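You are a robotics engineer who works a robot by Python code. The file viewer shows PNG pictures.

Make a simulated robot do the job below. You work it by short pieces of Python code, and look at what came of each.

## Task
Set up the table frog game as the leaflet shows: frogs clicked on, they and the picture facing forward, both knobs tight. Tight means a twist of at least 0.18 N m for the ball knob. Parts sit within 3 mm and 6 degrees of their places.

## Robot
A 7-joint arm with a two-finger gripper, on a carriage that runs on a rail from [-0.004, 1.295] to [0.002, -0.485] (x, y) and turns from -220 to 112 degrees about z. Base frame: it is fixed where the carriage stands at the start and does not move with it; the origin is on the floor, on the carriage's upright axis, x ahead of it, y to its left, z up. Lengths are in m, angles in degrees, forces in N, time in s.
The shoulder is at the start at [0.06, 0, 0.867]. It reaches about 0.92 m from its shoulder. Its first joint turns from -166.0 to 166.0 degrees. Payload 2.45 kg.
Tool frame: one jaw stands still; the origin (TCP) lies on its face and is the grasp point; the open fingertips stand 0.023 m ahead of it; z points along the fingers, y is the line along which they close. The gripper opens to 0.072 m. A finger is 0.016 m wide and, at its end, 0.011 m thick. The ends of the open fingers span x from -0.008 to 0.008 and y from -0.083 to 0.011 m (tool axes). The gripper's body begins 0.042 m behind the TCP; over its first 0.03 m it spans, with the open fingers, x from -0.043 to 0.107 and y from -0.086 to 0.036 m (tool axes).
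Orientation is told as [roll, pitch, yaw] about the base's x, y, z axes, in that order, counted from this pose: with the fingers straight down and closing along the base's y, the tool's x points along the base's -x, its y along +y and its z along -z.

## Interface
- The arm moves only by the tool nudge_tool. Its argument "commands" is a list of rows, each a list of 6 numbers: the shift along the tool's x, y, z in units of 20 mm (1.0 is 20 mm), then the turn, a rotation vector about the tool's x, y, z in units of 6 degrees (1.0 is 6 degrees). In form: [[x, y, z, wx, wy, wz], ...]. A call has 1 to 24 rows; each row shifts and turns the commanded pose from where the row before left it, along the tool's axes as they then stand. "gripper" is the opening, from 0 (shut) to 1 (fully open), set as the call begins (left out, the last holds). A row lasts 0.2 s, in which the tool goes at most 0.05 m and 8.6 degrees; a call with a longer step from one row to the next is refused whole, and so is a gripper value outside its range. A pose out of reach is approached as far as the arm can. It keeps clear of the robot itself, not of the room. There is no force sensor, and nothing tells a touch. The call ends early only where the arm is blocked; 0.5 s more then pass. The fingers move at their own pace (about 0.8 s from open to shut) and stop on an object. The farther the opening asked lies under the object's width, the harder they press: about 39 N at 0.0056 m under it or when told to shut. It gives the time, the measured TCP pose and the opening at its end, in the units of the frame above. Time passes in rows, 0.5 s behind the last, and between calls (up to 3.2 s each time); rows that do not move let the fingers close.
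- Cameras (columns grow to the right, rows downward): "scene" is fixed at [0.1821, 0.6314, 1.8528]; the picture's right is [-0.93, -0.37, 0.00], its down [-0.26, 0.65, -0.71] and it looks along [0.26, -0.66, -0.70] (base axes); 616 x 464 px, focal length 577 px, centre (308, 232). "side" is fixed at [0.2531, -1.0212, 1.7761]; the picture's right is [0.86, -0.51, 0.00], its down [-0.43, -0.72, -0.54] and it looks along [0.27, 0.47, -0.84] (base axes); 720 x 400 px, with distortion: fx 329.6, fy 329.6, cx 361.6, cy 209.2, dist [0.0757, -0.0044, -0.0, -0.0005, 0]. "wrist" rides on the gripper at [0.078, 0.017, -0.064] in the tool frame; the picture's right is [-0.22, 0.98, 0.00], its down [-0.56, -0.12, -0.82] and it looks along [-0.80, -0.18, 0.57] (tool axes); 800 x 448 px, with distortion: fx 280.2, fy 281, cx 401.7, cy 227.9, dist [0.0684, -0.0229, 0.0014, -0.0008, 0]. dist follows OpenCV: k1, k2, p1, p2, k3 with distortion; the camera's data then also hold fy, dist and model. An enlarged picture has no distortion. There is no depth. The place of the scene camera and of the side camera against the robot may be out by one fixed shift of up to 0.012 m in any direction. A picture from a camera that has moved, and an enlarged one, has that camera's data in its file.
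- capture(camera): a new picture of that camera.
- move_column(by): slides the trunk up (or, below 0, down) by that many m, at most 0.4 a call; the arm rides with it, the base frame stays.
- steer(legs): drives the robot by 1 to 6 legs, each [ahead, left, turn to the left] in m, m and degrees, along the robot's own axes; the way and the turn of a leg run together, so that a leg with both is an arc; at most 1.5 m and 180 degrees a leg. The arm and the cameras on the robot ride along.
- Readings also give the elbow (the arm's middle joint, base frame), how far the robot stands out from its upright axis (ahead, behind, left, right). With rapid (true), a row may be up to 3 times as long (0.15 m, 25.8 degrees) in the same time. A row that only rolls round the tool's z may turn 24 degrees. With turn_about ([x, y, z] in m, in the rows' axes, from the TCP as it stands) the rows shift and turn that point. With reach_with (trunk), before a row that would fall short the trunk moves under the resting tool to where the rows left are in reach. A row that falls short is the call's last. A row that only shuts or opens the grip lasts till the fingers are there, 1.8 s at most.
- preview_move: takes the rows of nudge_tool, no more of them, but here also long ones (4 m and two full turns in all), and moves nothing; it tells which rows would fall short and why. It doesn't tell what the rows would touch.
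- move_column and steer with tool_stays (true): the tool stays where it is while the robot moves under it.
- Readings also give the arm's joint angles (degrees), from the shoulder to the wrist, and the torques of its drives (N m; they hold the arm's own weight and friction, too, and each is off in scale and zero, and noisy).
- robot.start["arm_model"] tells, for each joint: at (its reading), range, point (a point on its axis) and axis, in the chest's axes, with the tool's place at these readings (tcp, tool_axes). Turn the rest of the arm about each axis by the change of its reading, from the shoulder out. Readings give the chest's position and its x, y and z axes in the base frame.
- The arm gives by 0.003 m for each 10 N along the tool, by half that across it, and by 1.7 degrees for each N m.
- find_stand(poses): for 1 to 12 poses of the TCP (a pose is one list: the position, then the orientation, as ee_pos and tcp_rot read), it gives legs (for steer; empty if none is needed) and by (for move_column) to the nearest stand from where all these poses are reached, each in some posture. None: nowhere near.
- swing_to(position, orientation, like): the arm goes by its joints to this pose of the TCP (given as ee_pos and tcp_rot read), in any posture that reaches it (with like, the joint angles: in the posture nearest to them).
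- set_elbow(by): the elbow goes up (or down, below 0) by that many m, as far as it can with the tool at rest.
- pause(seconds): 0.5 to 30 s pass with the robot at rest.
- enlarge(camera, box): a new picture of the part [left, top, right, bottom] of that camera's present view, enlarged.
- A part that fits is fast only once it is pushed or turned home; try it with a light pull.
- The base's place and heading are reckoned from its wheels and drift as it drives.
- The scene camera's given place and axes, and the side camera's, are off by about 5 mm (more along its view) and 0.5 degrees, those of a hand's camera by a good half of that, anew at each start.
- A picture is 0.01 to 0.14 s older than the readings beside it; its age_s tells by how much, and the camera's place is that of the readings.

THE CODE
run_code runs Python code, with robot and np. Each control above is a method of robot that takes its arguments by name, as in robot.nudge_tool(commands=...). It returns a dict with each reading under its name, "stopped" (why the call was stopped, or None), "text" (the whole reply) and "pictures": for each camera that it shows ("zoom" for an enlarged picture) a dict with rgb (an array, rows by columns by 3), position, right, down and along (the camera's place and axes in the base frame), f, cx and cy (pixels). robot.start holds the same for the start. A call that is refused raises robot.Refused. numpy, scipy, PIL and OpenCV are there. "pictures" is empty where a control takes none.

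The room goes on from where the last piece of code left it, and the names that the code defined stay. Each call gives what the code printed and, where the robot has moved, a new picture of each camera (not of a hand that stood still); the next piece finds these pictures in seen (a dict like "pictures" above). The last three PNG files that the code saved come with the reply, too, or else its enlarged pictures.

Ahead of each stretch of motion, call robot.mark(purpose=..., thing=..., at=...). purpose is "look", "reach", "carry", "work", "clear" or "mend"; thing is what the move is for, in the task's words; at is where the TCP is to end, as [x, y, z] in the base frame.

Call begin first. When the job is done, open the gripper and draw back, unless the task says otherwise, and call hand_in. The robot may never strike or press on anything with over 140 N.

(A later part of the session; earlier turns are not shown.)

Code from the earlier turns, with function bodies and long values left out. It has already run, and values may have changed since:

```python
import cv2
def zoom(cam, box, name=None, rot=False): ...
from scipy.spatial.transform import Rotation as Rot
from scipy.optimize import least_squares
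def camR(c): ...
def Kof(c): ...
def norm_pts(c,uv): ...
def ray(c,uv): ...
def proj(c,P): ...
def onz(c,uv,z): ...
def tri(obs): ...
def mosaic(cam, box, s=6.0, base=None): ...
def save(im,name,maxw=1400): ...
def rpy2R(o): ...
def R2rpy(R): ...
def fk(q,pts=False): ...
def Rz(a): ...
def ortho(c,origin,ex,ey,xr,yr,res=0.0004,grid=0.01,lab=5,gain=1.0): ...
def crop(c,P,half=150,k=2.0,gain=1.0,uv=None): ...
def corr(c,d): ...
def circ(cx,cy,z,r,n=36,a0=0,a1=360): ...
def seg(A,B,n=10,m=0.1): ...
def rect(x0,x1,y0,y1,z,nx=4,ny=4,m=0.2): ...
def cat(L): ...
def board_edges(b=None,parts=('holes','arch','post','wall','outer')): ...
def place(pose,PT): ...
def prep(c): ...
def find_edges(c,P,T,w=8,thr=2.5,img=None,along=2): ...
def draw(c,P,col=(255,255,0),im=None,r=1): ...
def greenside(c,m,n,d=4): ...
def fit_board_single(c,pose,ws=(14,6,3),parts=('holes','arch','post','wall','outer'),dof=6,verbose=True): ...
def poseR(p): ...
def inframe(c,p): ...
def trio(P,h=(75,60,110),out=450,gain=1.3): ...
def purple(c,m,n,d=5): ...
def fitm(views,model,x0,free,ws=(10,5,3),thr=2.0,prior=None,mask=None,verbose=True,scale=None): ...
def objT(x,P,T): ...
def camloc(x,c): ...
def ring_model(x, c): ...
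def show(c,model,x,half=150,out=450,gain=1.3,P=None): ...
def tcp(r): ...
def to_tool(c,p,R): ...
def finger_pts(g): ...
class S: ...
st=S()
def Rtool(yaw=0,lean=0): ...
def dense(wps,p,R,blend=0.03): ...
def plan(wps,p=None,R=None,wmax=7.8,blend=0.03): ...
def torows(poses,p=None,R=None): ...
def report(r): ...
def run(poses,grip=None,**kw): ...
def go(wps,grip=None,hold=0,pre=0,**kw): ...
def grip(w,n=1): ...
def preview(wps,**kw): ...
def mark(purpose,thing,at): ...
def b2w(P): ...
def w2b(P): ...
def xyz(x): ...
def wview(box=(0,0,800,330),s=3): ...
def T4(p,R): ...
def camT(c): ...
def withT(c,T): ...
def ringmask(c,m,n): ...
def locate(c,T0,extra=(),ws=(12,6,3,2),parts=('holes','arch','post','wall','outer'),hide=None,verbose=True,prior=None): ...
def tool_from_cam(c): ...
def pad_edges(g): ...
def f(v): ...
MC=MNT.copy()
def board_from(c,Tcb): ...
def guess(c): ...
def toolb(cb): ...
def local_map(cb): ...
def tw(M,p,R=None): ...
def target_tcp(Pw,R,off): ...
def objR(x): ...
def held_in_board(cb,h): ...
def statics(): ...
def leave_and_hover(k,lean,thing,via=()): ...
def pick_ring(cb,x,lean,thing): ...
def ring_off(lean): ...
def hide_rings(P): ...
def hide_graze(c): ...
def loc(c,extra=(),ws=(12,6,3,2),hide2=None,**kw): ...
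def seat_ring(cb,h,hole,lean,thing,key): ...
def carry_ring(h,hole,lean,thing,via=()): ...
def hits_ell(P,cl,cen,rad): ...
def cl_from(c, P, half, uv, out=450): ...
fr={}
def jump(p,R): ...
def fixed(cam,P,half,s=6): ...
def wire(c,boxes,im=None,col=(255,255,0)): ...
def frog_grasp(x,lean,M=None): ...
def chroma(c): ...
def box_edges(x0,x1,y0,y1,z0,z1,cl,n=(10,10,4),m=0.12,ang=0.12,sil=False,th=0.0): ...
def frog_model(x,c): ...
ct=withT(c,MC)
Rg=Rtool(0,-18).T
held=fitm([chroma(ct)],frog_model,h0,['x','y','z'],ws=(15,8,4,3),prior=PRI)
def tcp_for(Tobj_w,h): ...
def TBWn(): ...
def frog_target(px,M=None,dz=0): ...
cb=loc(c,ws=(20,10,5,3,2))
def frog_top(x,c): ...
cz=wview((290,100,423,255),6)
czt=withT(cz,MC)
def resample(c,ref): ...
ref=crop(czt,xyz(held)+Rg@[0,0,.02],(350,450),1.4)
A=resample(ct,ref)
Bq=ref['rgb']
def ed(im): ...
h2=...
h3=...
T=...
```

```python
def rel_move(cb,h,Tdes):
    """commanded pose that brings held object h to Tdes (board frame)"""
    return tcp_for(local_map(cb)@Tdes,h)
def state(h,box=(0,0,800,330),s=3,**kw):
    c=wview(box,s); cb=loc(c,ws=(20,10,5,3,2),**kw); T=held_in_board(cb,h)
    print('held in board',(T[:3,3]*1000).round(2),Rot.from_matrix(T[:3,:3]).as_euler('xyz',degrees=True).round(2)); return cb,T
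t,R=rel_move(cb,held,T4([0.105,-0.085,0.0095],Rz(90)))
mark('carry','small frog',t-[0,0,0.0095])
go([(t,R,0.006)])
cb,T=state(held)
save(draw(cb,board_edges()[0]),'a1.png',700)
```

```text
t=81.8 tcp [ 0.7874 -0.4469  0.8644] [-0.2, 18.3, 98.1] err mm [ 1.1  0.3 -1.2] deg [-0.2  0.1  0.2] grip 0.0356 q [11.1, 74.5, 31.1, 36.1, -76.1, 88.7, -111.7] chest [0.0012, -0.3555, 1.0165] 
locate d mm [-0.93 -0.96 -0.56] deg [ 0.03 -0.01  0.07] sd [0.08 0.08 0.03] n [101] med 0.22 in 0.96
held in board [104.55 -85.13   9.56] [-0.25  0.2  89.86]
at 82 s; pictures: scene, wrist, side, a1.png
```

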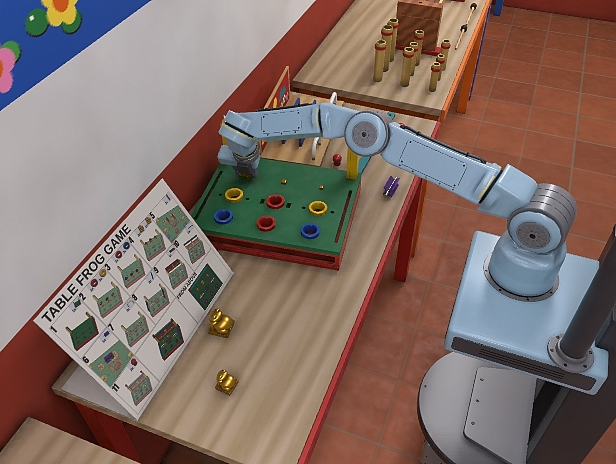

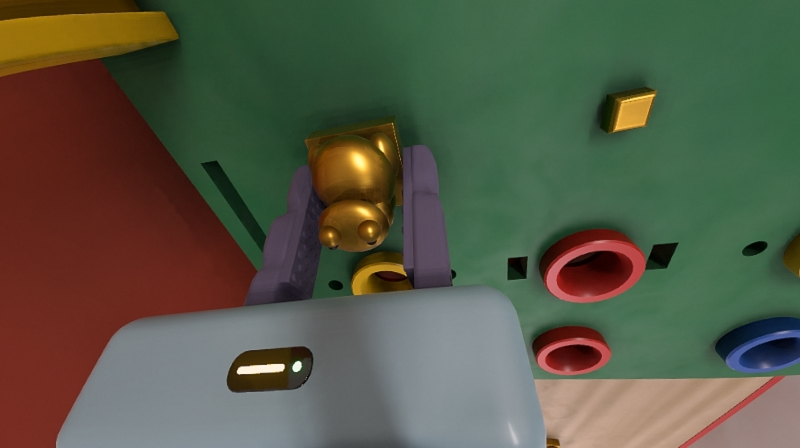

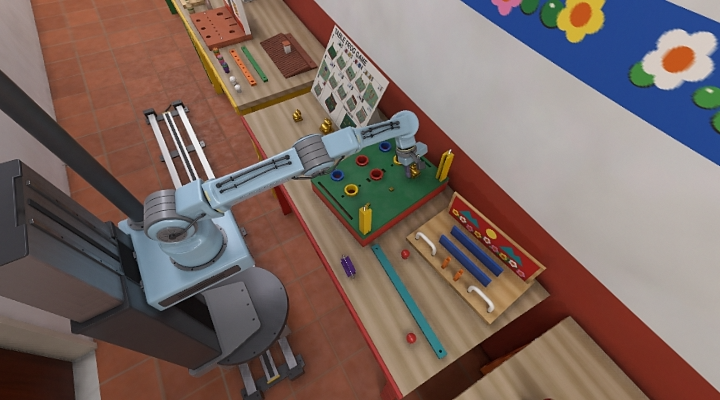

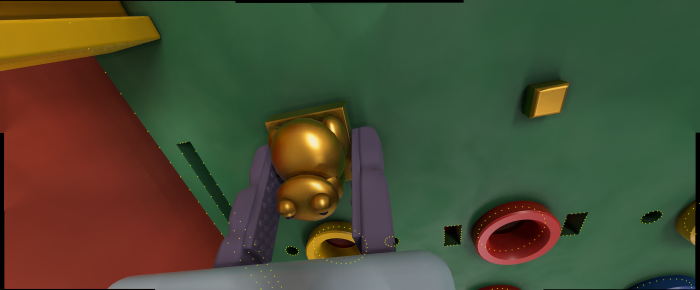

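```python
t,R=rel_move(cb,held,T4([0.1049,-0.085,0.0],Rz(90))); R=st.R
t=st.p+local_map(cb)[:3,:3]@(np.array([0.1049,-0.085,0.0])-T[:3,3]); t_seat=t.copy()
mark('work','small frog',t)
print(st.last['joint torques'])
go([(t+[0,0,-0.002],R,0.004)])
print(st.last['joint torques'])
cb,T=state(held)
cz2=wview((290,100,423,255),6)
A=resample(cz2,ref); save(np.dstack([ed(A),ed(Bq),ed(Bq)]),'a1.png',700)
```

```text
[0.6, -39.67, 2.05, -7.99, -0.69, -0.22, 0.05]
t=82.8 tcp [ 0.7864 -0.4477  0.8559] [-0.6, 18.2, 98.0] err mm [-0.2 -0.7  1.9] deg [0.2 0.  0.3] grip 0.0356 q [11.2, 75.2, 31.0, 36.3, -75.9, 87.5, -110.9] chest [0.0008, -0.3555, 1.0166] 
[0.5, -35.77, 1.33, -6.6, -0.42, 0.11, -0.06]
locate d mm [ 0.74 -0.59 -0.67] deg [-0.07  0.03  0.06] sd [0.06 0.06 0.02] n [94] med 0.18 in 0.96
held in board [104.6  -85.33   0.86] [-0.48  0.25 89.87]
at 83 s; pictures: scene, wrist, side, a1.png
```

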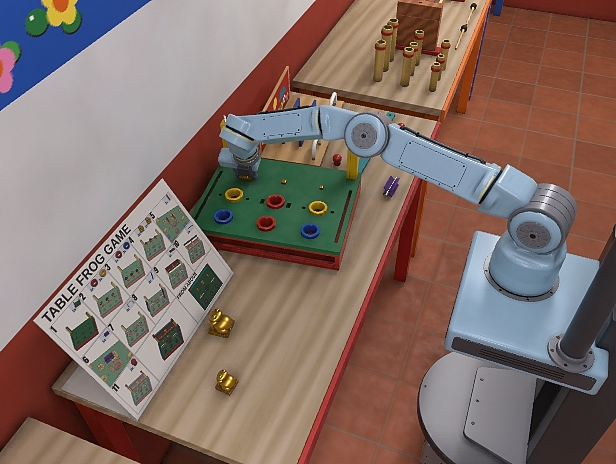

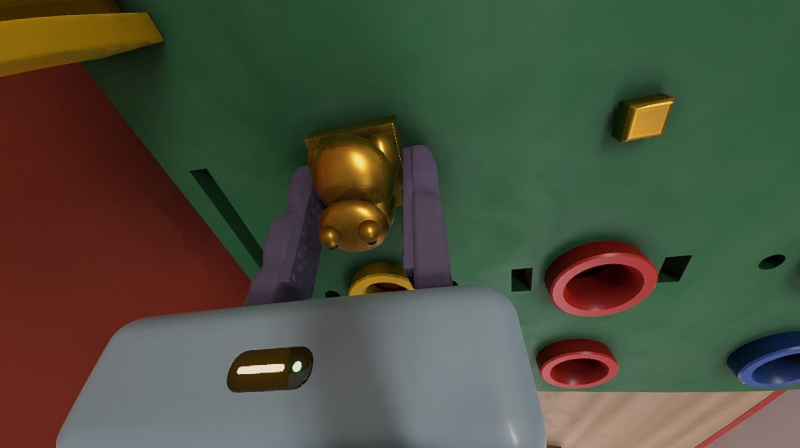

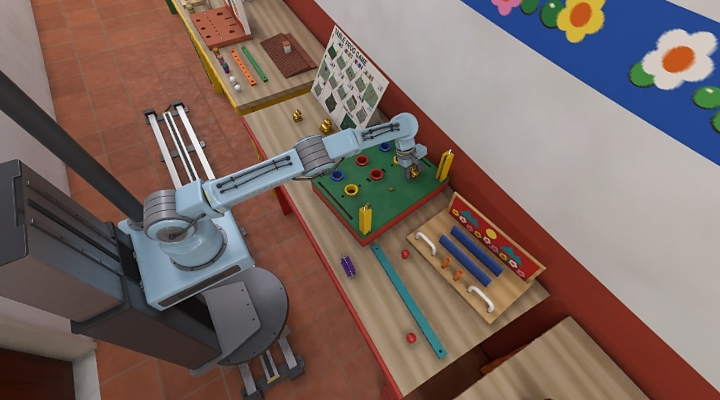

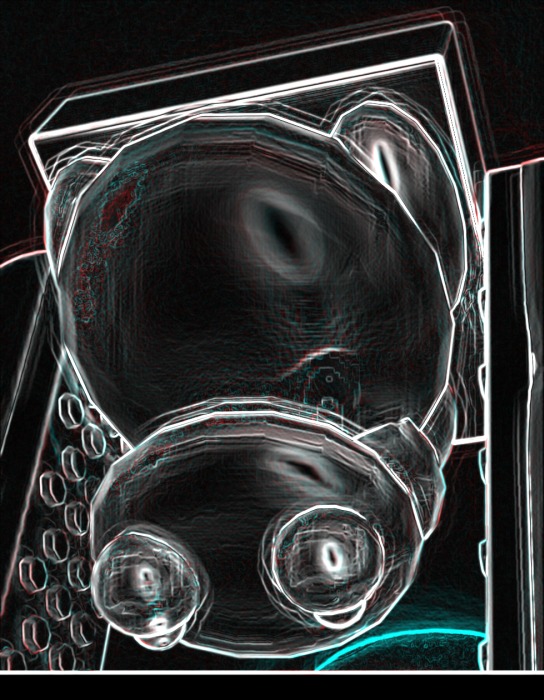

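```python
go([(t_seat+[0,0,-0.008],R,0.003)])
print(st.last['joint torques'])
cb,T=state(held)
cz2=wview((290,100,423,255),6)
A=resample(cz2,ref); save(np.dstack([ed(A),ed(Bq),ed(Bq)]),'a1.png',700)
```

```text
t=83.7 tcp [ 0.7864 -0.4469  0.8538] [-0.5, 18.3, 98.0] err mm [-0.2  0.1  5.8] deg [0.1 0.1 0.3] grip 0.0356 q [11.1, 75.4, 30.9, 36.1, -75.9, 87.5, -110.9] chest [-0.0004, -0.3546, 1.0174] 
[-0.13, -25.81, 1.42, -4.19, 0.51, -0.14, 0.15]
locate d mm [ 0.28 -0.77 -0.11] deg [-0.04 -0.03  0.16] sd [0.07 0.07 0.02] n [94] med 0.21 in 0.97
held in board [104.44 -84.98   0.11] [-0.46  0.27 89.87]
at 84 s; pictures: scene, wrist, side, a1.png
```

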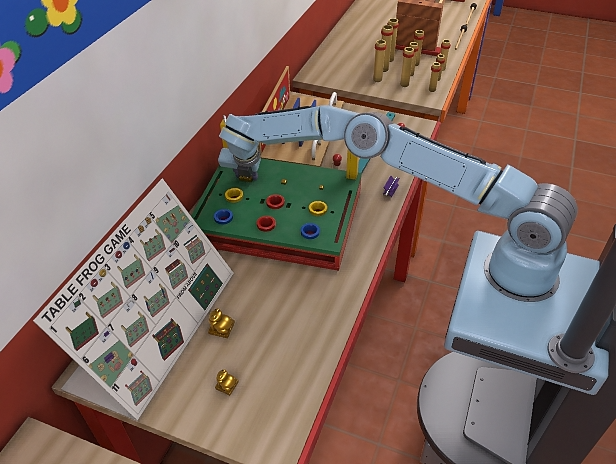

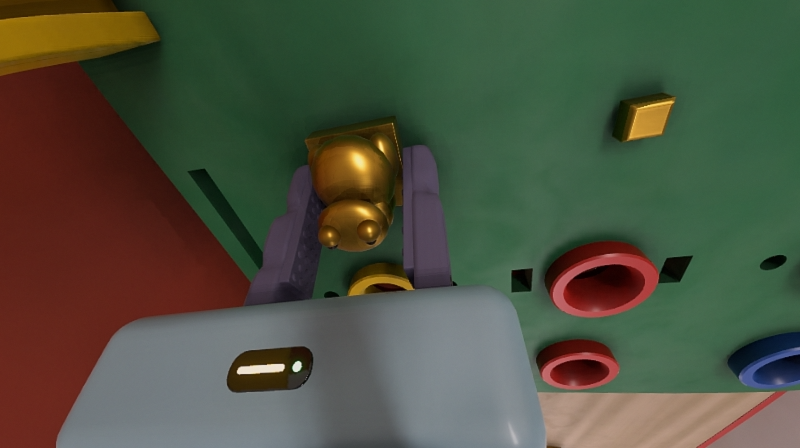

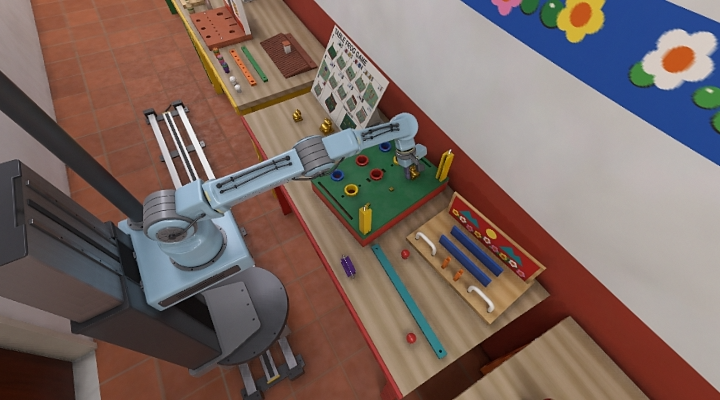

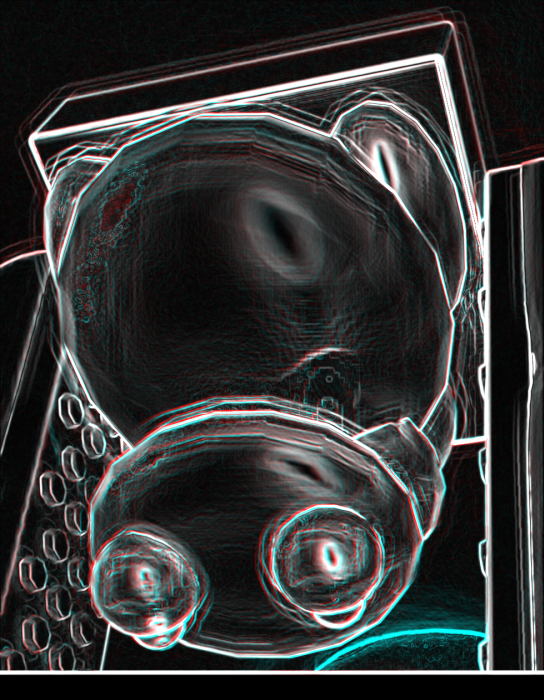

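```python
go([(t_seat+[0,0,0.0025],R,0.006)])
print(st.last['joint torques'])
cb,T=state(held)
save(draw(cb,board_edges()[0]),'a1.png',500)
```

```text
t=84.5 tcp [ 0.7868 -0.4476  0.8577] [-0.3, 18.2, 98.2] err mm [ 0.2 -0.6 -0.8] deg [-0.1  0.   0.1] grip 0.0356 q [11.1, 75.0, 30.7, 36.2, -75.6, 87.9, -111.3] chest [-0.0002, -0.3551, 1.0162] 
[-0.14, -40.67, 2.19, -8.4, -0.56, -0.16, -0.01]
locate d mm [-0.72 -0.85  0.57] deg [ 0.09 -0.01  0.12] sd [0.07 0.07 0.02] n [98] med 0.20 in 0.97
held in board [104.44 -85.05   2.58] [-0.3   0.17 89.87]
at 85 s; pictures: scene, wrist, side, a1.png
```

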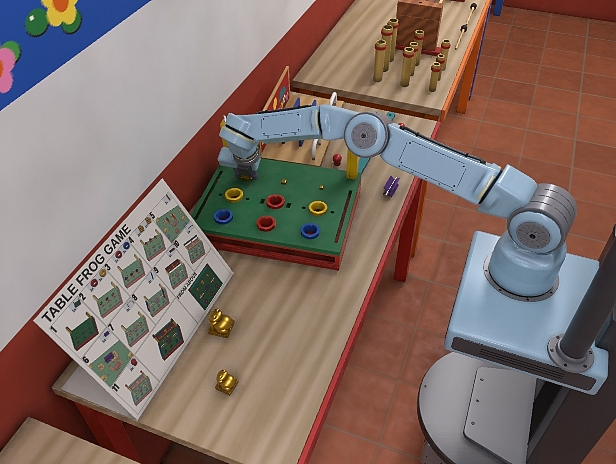

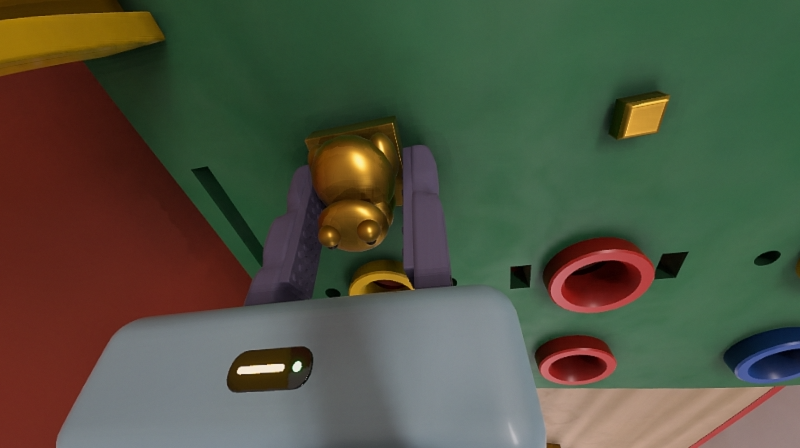

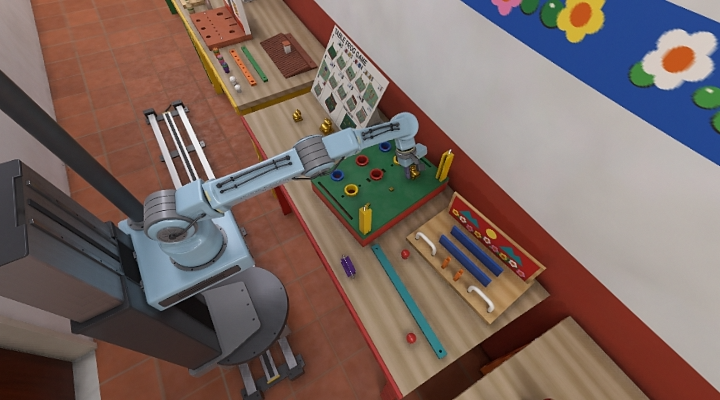

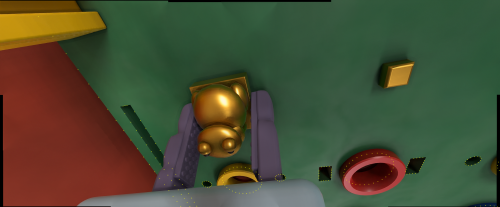

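```python
mark('work','small frog',t_seat)
go([(t_seat+[0,0,-0.016],R,0.004)])
print(st.last['joint torques'])
cb,T=state(held)
cz2=wview((290,100,423,255),6)
A=resample(cz2,ref); save(np.dstack([ed(A),ed(Bq),ed(Bq)]),'a1.png',700)
sd=fixed('side',[0.105,-0.085,0.01],(30,25)); sc=fixed('scene',[0.105,-0.085,0.01],(30,25))
save(np.hstack([crop(sc,[0.105,-0.085,0.01],100,3,1.4)['rgb'],crop(sd,[0.105,-0.085,0.01],75,4,1.4)['rgb']]),'a2.png')
```

```text
t=86.0 tcp [ 0.7869 -0.4472  0.8547] [-0.9, 18.4, 97.9] err mm [ 0.3 -0.2 14.7] deg [0.5 0.2 0.4] grip 0.0356 q [10.9, 75.5, 30.5, 35.9, -75.5, 87.1, -110.7] chest [-0.0001, -0.3556, 1.0167] 
[-0.58, -14.17, 1.11, -0.1, 1.5, -0.13, 0.16]
locate d mm [-1.45  0.58 -0.2 ] deg [-0.02  0.05  0.08] sd [0.06 0.06 0.02] n [93] med 0.18 in 0.97
held in board [104.7  -85.03   0.22] [-0.76  0.41 89.81]
at 86 s; pictures: scene, wrist, side, a1.png, a2.png
```

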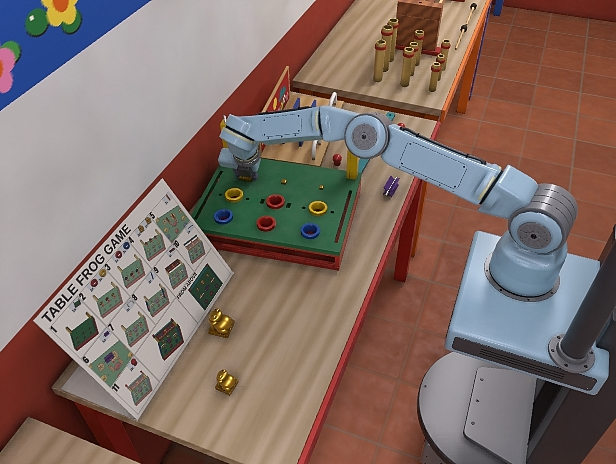

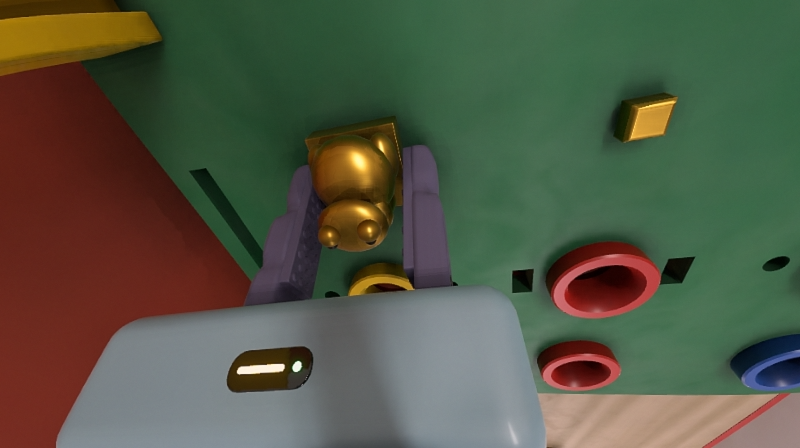

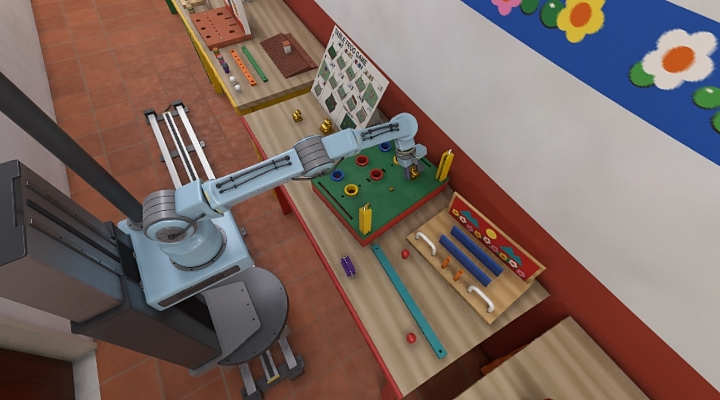

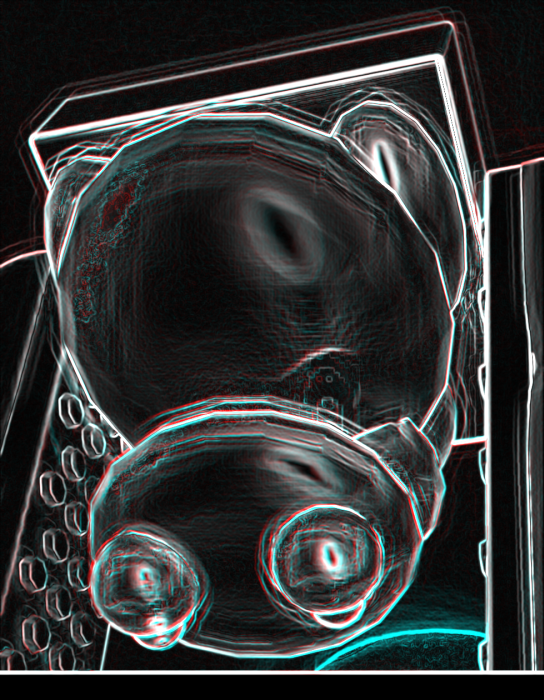

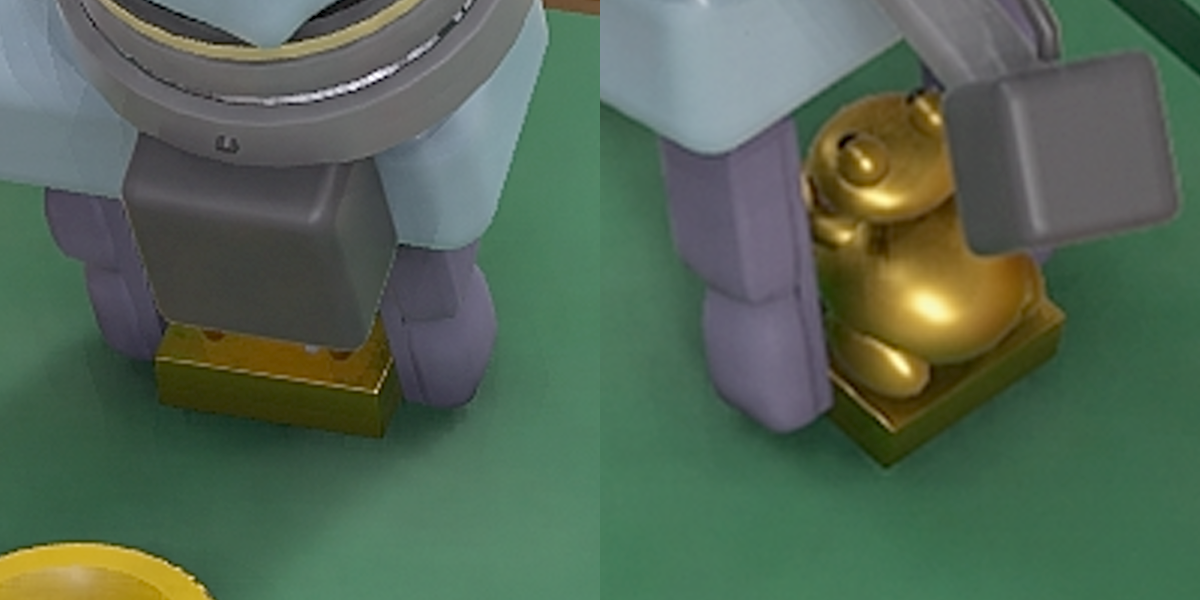

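```python
a1=crop(sc,[0.105,-0.085,0.01],100,3); a2=crop(sd,[0.105,-0.085,0.01],75,4)
# corners: front-right(-x) bottom in scene; back-right bottom, back-left bottom in side
obs=[(a1,(383,437),[-1,1,0]),(a1,(159,404),[1,1,0]),(a1,(378,392),[-1,1,1]),(a1,(158,359),[1,1,1]),(a2,(288,468),[-1,-1,0]),(a2,(460,357),[1,-1,0]),(a2,(291,428),[-1,-1,1]),(a2,(463,316),[1,-1,1])]
f=lambda v:np.concatenate([proj(c_,v[:3]+np.array(s)*[0.0178,0.0178,0.0098])[0]-uv for c_,uv,s in obs])
r=least_squares(f,[0.105,-0.085,0],x_scale=1e-3); print(r.x*1000,r.fun.round(1))
def frog_all(x,c):
    cl=camloc(x,c); w=x['w']; P,T,V=box_edges(-x['l']/2,x['l']/2,-w/2,w/2,0,x['h'],cl,(14,14,5),ang=0.2)
    return objT(x,P,T)+(V,)
x=dict(fr['frog1'],x=r.x[0],y=r.x[1],z=r.x[2],a=90)
save(np.hstack([draw(a1,frog_all(x,a1)[0][frog_all(x,a1)[2]]),draw(a2,frog_all(x,a2)[0][frog_all(x,a2)[2]])]),'a1.png')
```

```text
[104.7298 -85.0026   0.3128] [-0.3  2.1  1.1  1.3 -0.4 -2.6 -3.9 -3.2 -3.   2.2 -4.6 -1.   2.5  2.1  1.9 -0.5]
at 86 s; pictures: a1.png
```

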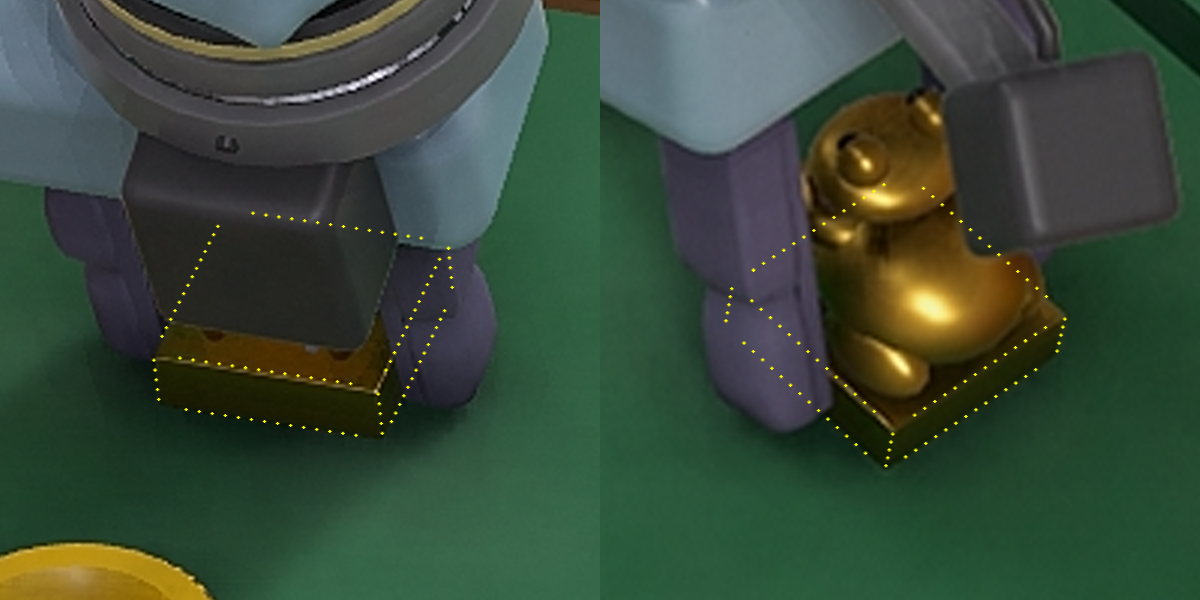

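```python
go([(t_seat+[0,0,0.0025],R,0.006)])
print(st.last['joint torques'])
cb,T=state(held)
save(draw(cb,board_edges()[0]),'a1.png',500)
```

```text
t=87.4 tcp [ 0.7865 -0.4468  0.8585] [-0.3, 18.2, 98.1] err mm [-0.1  0.2 -0. ] deg [-0.1  0.   0.2] grip 0.0356 q [10.8, 75.1, 30.1, 35.8, -75.0, 87.9, -111.5] chest [0.0004, -0.355, 1.0152] 
[-0.06, -40.33, 2.42, -8.08, -0.64, -0.14, 0.09]
locate d mm [-1.19 -0.48 -0.22] deg [ 0.07 -0.09  0.2 ] sd [0.07 0.07 0.03] n [101] med 0.22 in 0.95
held in board [105.06 -84.64   2.85] [-0.28  0.17 89.87]
at 87 s; pictures: scene, wrist, side, a1.png
```

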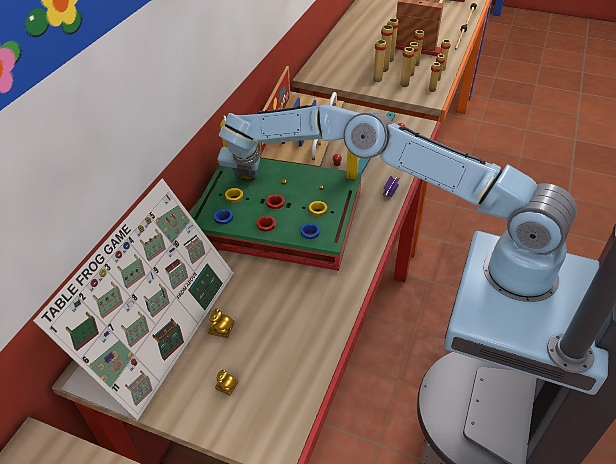

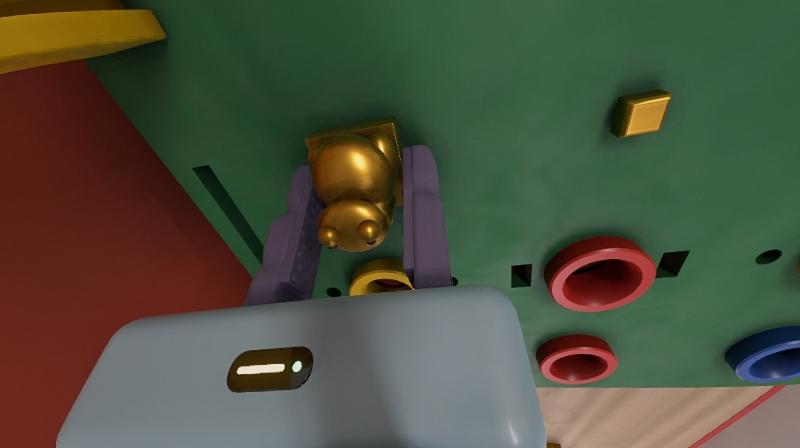

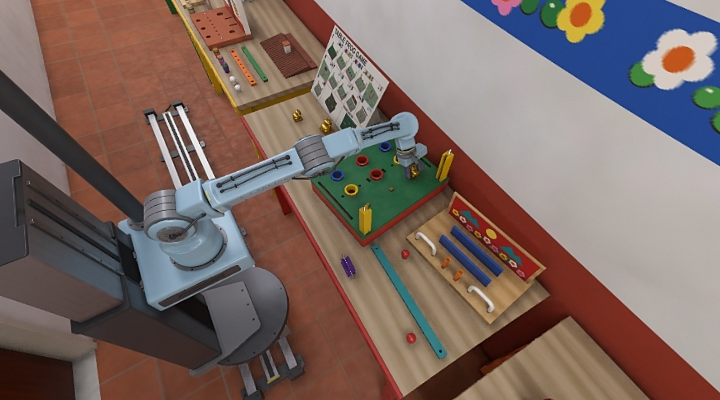

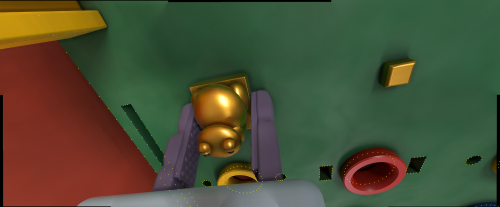

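```python
cz2=wview((290,100,423,255),6)
A=resample(cz2,ref); save(np.dstack([ed(A),ed(Bq),ed(Bq)]),'a1.png',600)
sd2=fixed('side',[0.105,-0.085,0.01],(30,25))
save(np.hstack([crop(sd,[0.105,-0.085,0.01],60,4,1.4)['rgb'],crop(sd2,[0.105,-0.085,0.01],60,4,1.4)['rgb']]),'a2.png')
go([(t_seat+[0,0,-0.0012],R,0.002)])
print(st.last['joint torques'])
cb,T=state(held)
```

```text
t=87.9 tcp [ 0.7887 -0.4474  0.8566] [-0.5, 18.3, 97.9] err mm [ 2.1 -0.4  1.8] deg [0.1 0.1 0.4] grip 0.0356 q [10.8, 75.2, 30.1, 35.9, -75.0, 87.5, -111.2] chest [0.0001, -0.3549, 1.0153] 
[0.27, -36.9, 1.96, -6.65, -0.45, -0.27, 0.05]
locate d mm [-0.38 -0.21 -0.67] deg [ 0.07 -0.03  0.11] sd [0.07 0.07 0.02] n [95] med 0.20 in 0.97
held in board [105.03 -84.7    1.14] [-0.38  0.2  89.85]
at 88 s; pictures: scene, wrist, side, a1.png, a2.png
```

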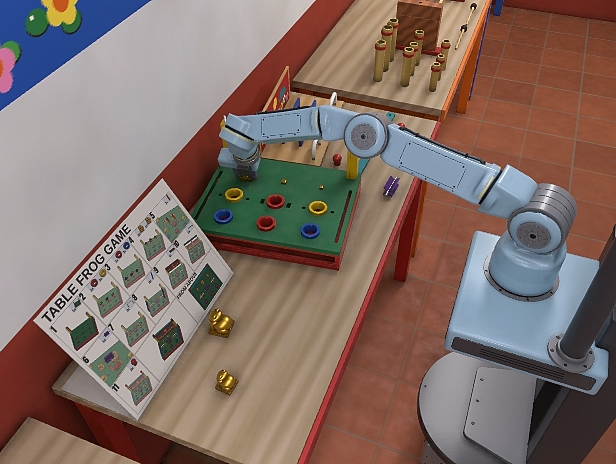

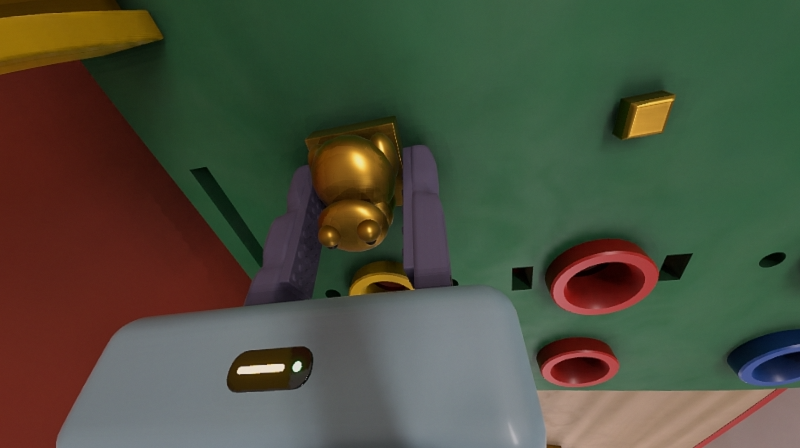

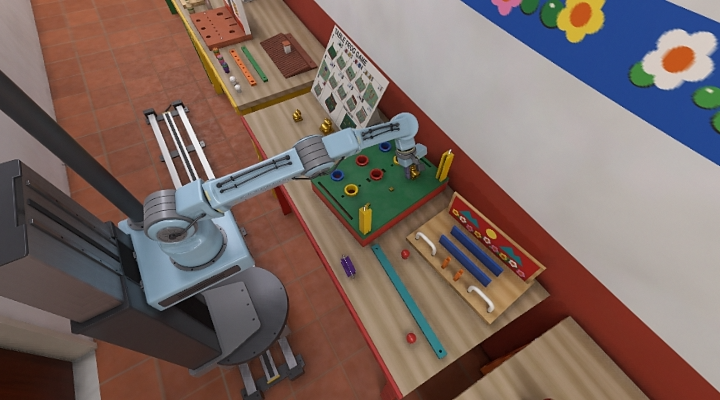

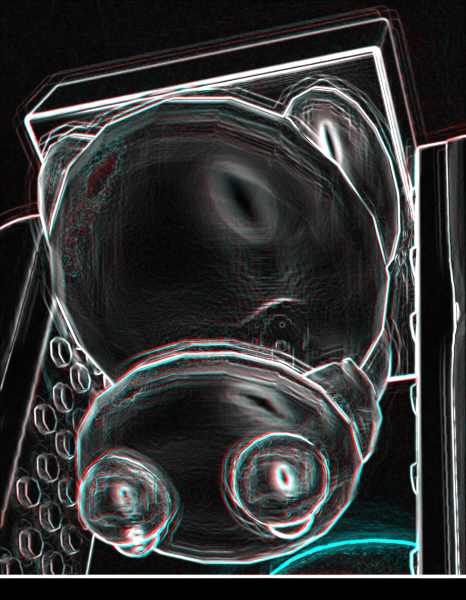

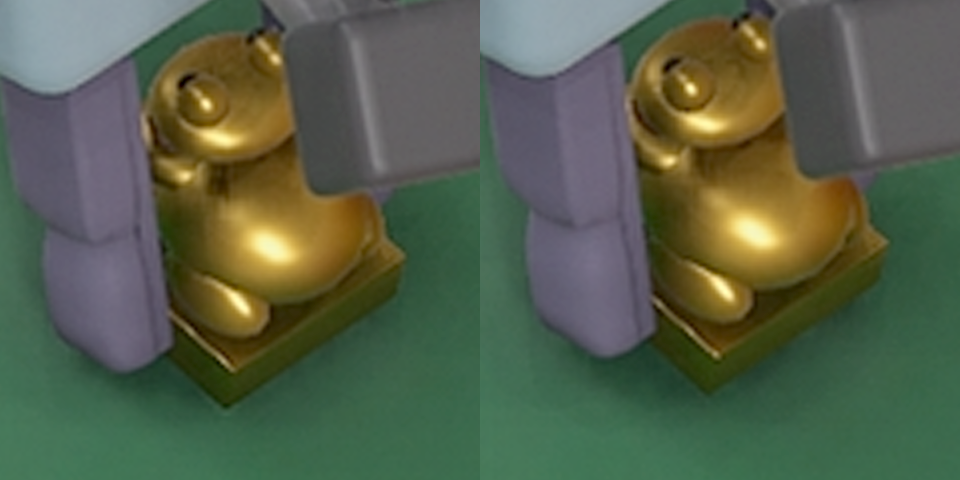

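```python
go([(t_seat+[0,0,-0.009],R,0.003)],hold=1)
print(st.last['joint torques'])
go([(t_seat+[0,0,0.0003],R,0.0025)])
print(st.last['joint torques'])
cb,T=state(held)
save(draw(cb,board_edges()[0]),'a1.png',500)
```

```text
t=89.0 tcp [ 0.7869 -0.4477  0.855 ] [-0.7, 18.3, 97.9] err mm [ 0.3 -0.7  8. ] deg [0.3 0.1 0.4] grip 0.0356 q [10.8, 75.4, 30.0, 35.9, -74.9, 87.2, -111.0] chest [-0.0002, -0.3555, 1.0171] 
[-0.31, -25.52, 1.67, -3.4, 0.67, 0.02, 0.06]
t=90.2 tcp [ 0.7868 -0.4475  0.8551] [-0.3, 18.1, 98.1] err mm [ 0.2 -0.5 -1.2] deg [-0.1 -0.1  0.2] grip 0.0356 q [11.5, 75.5, 32.6, 36.0, -77.8, 88.5, -111.1] chest [0.0004, -0.3546, 1.0166] 
[0.66, -40.1, 2.37, -7.87, -0.51, -0.24, 0.05]
locate d mm [ 0.3  -0.26  0.73] deg [-0.07 -0.11  0.12] sd [0.06 0.06 0.02] n [94] med 0.19 in 0.97
held in board [104.62 -84.8    0.08] [-0.27  0.2  89.89]
at 90 s; pictures: scene, wrist, side, a1.png
```

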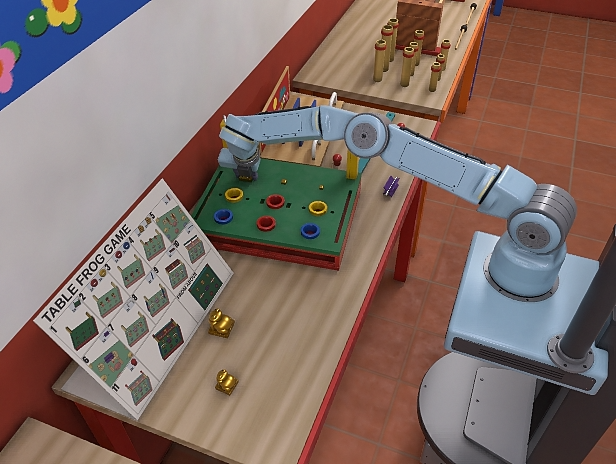

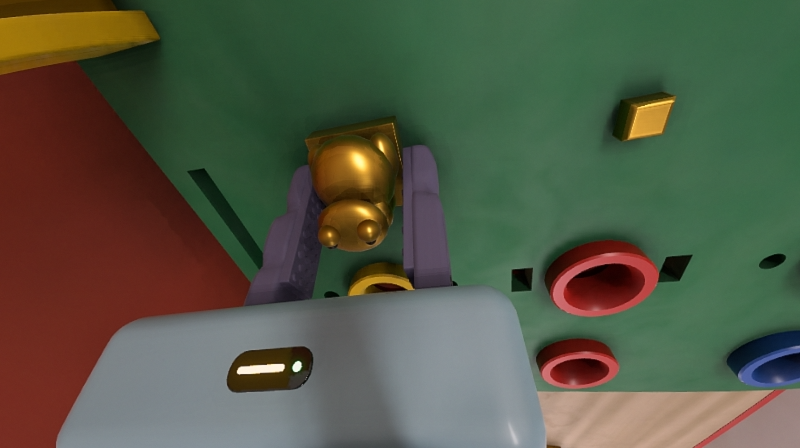

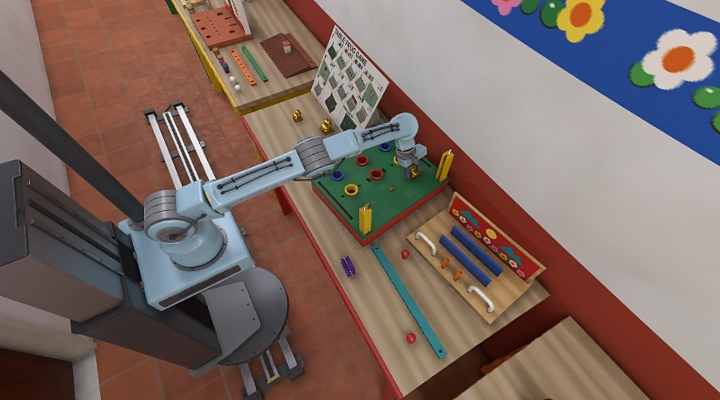

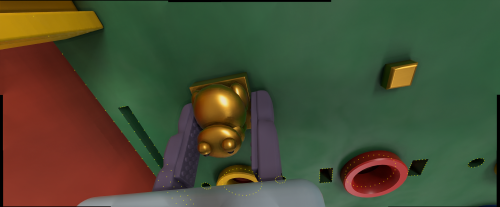

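```python
go([(t_seat+[0,0,0.0013],R,0.001)])
print(st.last['joint torques'])
cb,T=state(held)
save(draw(cb,board_edges()[0]),'a1.png',500)
```

```text
t=90.6 tcp [ 0.7868 -0.4466  0.8577] [-0.4, 18.2, 98.0] err mm [0.2 0.4 0.4] deg [-0.   0.   0.3] grip 0.0356 q [11.5, 75.3, 32.6, 36.2, -77.7, 88.5, -111.1] chest [0.0003, -0.3546, 1.0167] 
[0.28, -38.34, 2.44, -7.52, -0.5, -0.25, 0.03]
locate d mm [ 0.1  -0.12 -0.91] deg [ 0.07 -0.06  0.12] sd [0.07 0.07 0.02] n [98] med 0.22 in 0.95
held in board [104.48 -84.86   2.23] [-0.33  0.2  89.87]
at 91 s; pictures: scene, wrist, side, a1.png
```

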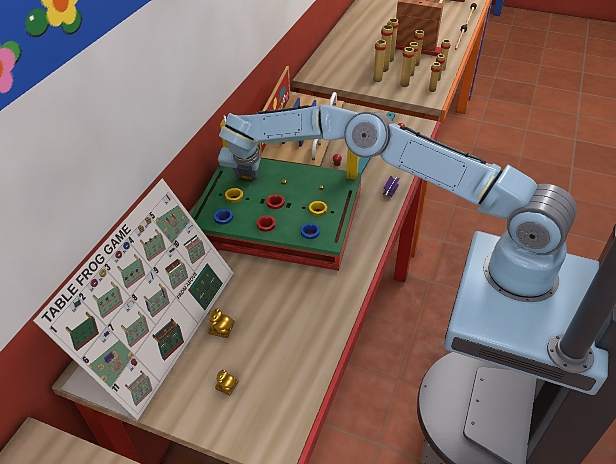

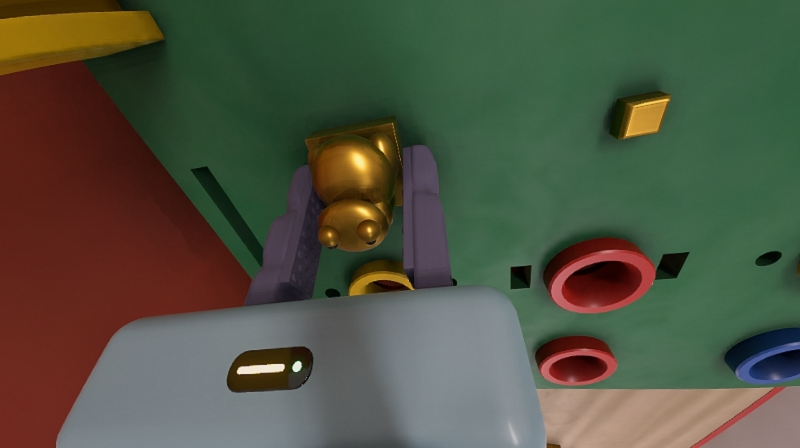

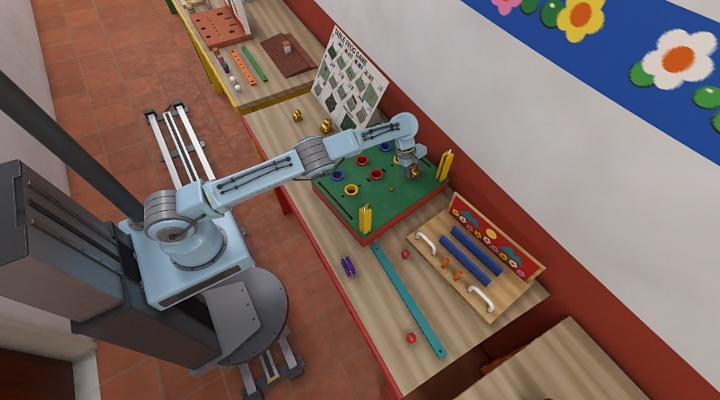

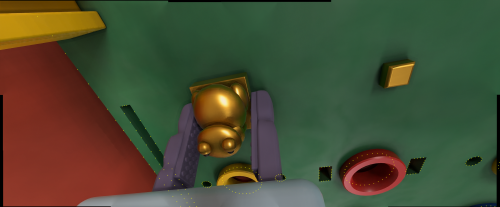

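```python
mark('work','small frog',t_seat)
go([(t_seat+[0,0,-0.010],R,0.003)],hold=1)
go([(t_seat+[0,0,-0.0012],R,0.003)])
print(st.last['joint torques'])
mark('clear','small frog',t_seat+[0,0,0.06])
grip(0.050)
cb,T=state(held)
cz2=wview((290,100,423,255),6)
A=resample(cz2,ref); save(np.dstack([ed(A),ed(Bq),ed(Bq)]),'a1.png',600)
sd2=fixed('side',[0.105,-0.085,0.01],(30,25))
save(np.hstack([crop(sd,[0.105,-0.085,0.01],60,4,1.4)['rgb'],crop(sd2,[0.105,-0.085,0.01],60,4,1.4)['rgb']]),'a2.png')
```

```text
t=91.9 tcp [ 0.7867 -0.4478  0.8549] [-0.7, 18.3, 98.0] err mm [ 0.1 -0.8  8.9] deg [0.3 0.1 0.3] grip 0.0356 q [11.4, 75.6, 32.4, 35.9, -77.6, 88.0, -110.8] chest [0.0007, -0.3558, 1.0163] 
t=93.1 tcp [ 0.7866 -0.4475  0.8549] [-0.5, 18.2, 98.0] err mm [-0.  -0.5  0.1] deg [0.1 0.  0.3] grip 0.0356 q [11.4, 75.4, 32.2, 36.2, -77.4, 88.3, -110.9] chest [0.0007, -0.3561, 1.0163] 
[-0.39, -37.26, 2.43, -7.28, -0.26, -0.04, 0.0]
t=93.9 tcp [ 0.7865 -0.4474  0.855 ] [-0.3, 18.1, 98.1] err mm [-0.1 -0.4  0.2] deg [-0.1 -0.1  0.2] grip 0.0496 q [11.4, 75.4, 32.2, 36.1, -77.4, 88.3, -111.0] chest [0.0007, -0.356, 1.0164] 
locate d mm [-1.31 -1.22  0.36] deg [0.1  0.05 0.12] sd [0.07 0.08 0.03] n [89] med 0.23 in 0.97
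held in board [104.51 -84.5    0.14] [-0.3   0.2  89.85]
at 94 s; pictures: scene, wrist, side, a1.png, a2.png
```

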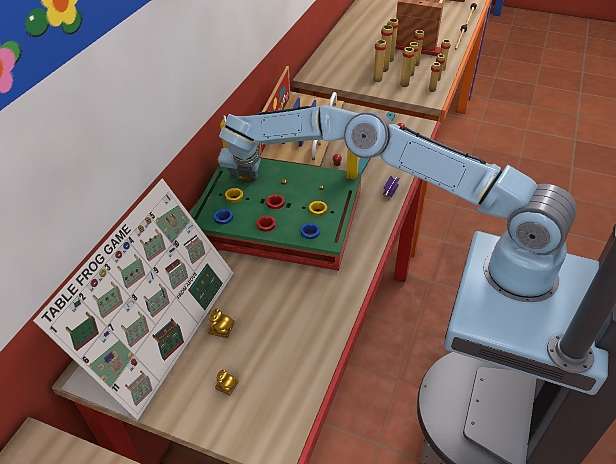

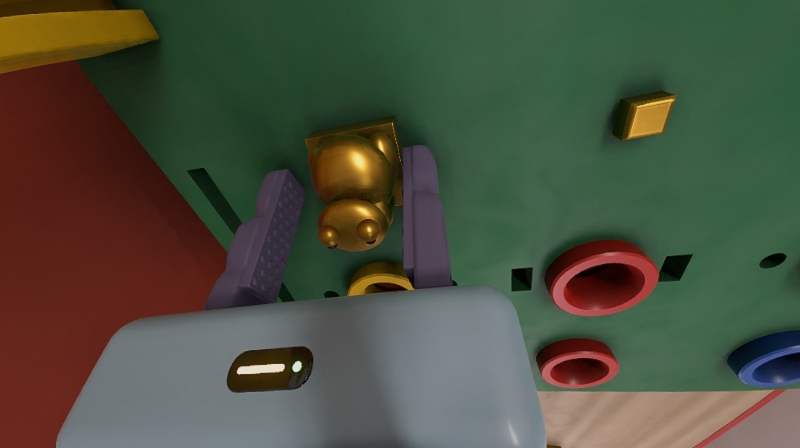

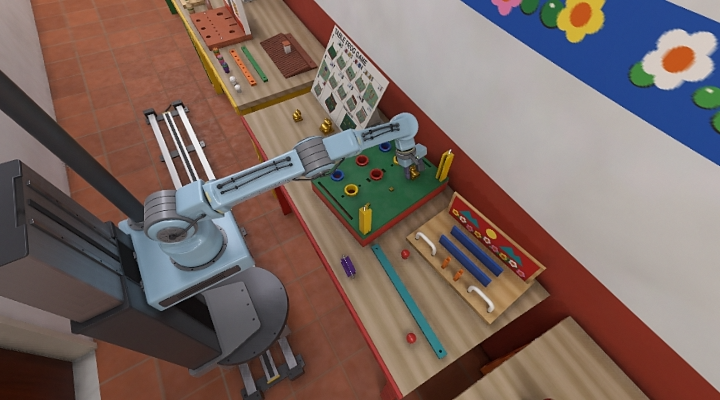

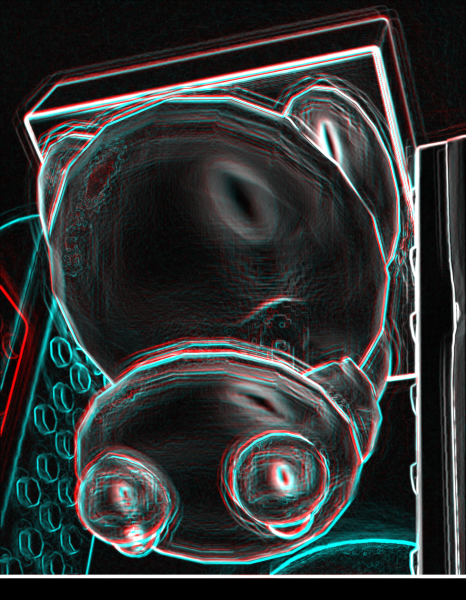

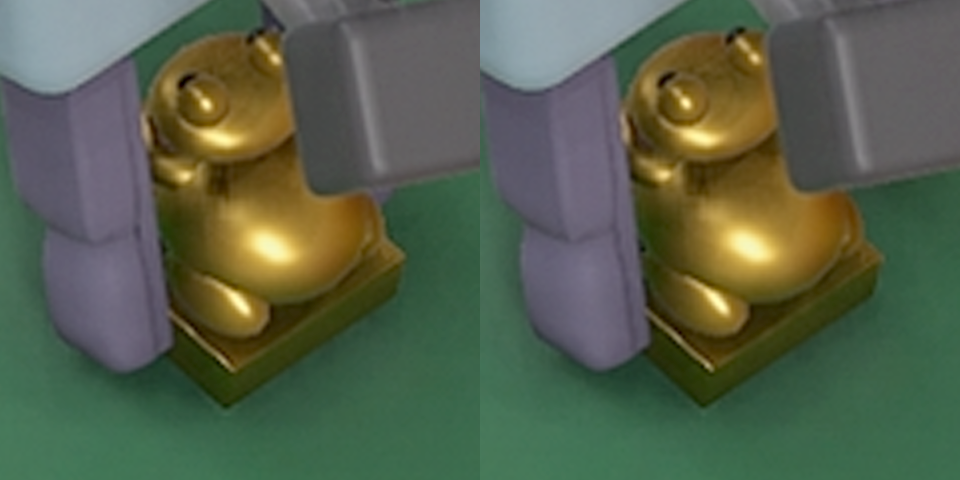

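```python
print(st.last['joint torques'])
for e in st.log[-14:]:
    print((e[0]-t_seat)[2].round(4), e[2]['joint torques'], (tool_from_cam(e[3])[:3,3]-t_seat).round(4) if e[3] else None)
sc2=fixed('scene',[0.105,-0.085,0.01],(30,25))
Tt=toolb(cb)
FP=np.vstack([finger_pts(0.0496),seg([-.008,0,.023],[-.008,.011,.023],6,0)[0],seg([.008,0,.023],[.008,.011,.023],6,0)[0]])@Tt[:3,:3].T+Tt[:3,3]
print(FP[:,2].min())
save(np.hstack([draw(crop(sc2,[0.10,-0.085,0.01],90,4,1.5),FP),draw(crop(sd2,[0.10,-0.085,0.01],60,6,1.5),FP)]),'a1.png',1500)
```

```text
[-0.1, -38.4, 2.38, -7.29, -0.52, -0.28, 0.04]
0.0156 [0.5, -40.02, 2.06, -7.68, -0.72, -0.31, 0.09] None
0.0096 [0.6, -39.67, 2.05, -7.99, -0.69, -0.22, 0.05] None
-0.002 [0.5, -35.77, 1.33, -6.6, -0.42, 0.11, -0.06] None
-0.008 [-0.13, -25.81, 1.42, -4.19, 0.51, -0.14, 0.15] None
0.0025 [-0.14, -40.67, 2.19, -8.4, -0.56, -0.16, -0.01] None
-0.016 [-0.58, -14.17, 1.11, -0.1, 1.5, -0.13, 0.16] None
0.0025 [-0.06, -40.33, 2.42, -8.08, -0.64, -0.14, 0.09] None
-0.0012 [0.27, -36.9, 1.96, -6.65, -0.45, -0.27, 0.05] None
-0.009 [-0.31, -25.52, 1.67, -3.4, 0.67, 0.02, 0.06] None
0.0003 [0.66, -40.1, 2.37, -7.87, -0.51, -0.24, 0.05] None
0.0013 [0.28, -38.34, 2.44, -7.52, -0.5, -0.25, 0.03] None
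-0.01 [-0.39, -24.78, 1.85, -2.89, 0.66, -0.07, 0.05] None
-0.0012 [-0.39, -37.26, 2.43, -7.28, -0.26, -0.04, 0.0] None
-0.0012 [-0.1, -38.4, 2.38, -7.29, -0.52, -0.28, 0.04] None
0.0026005411492389698
at 94 s; pictures: a1.png
```

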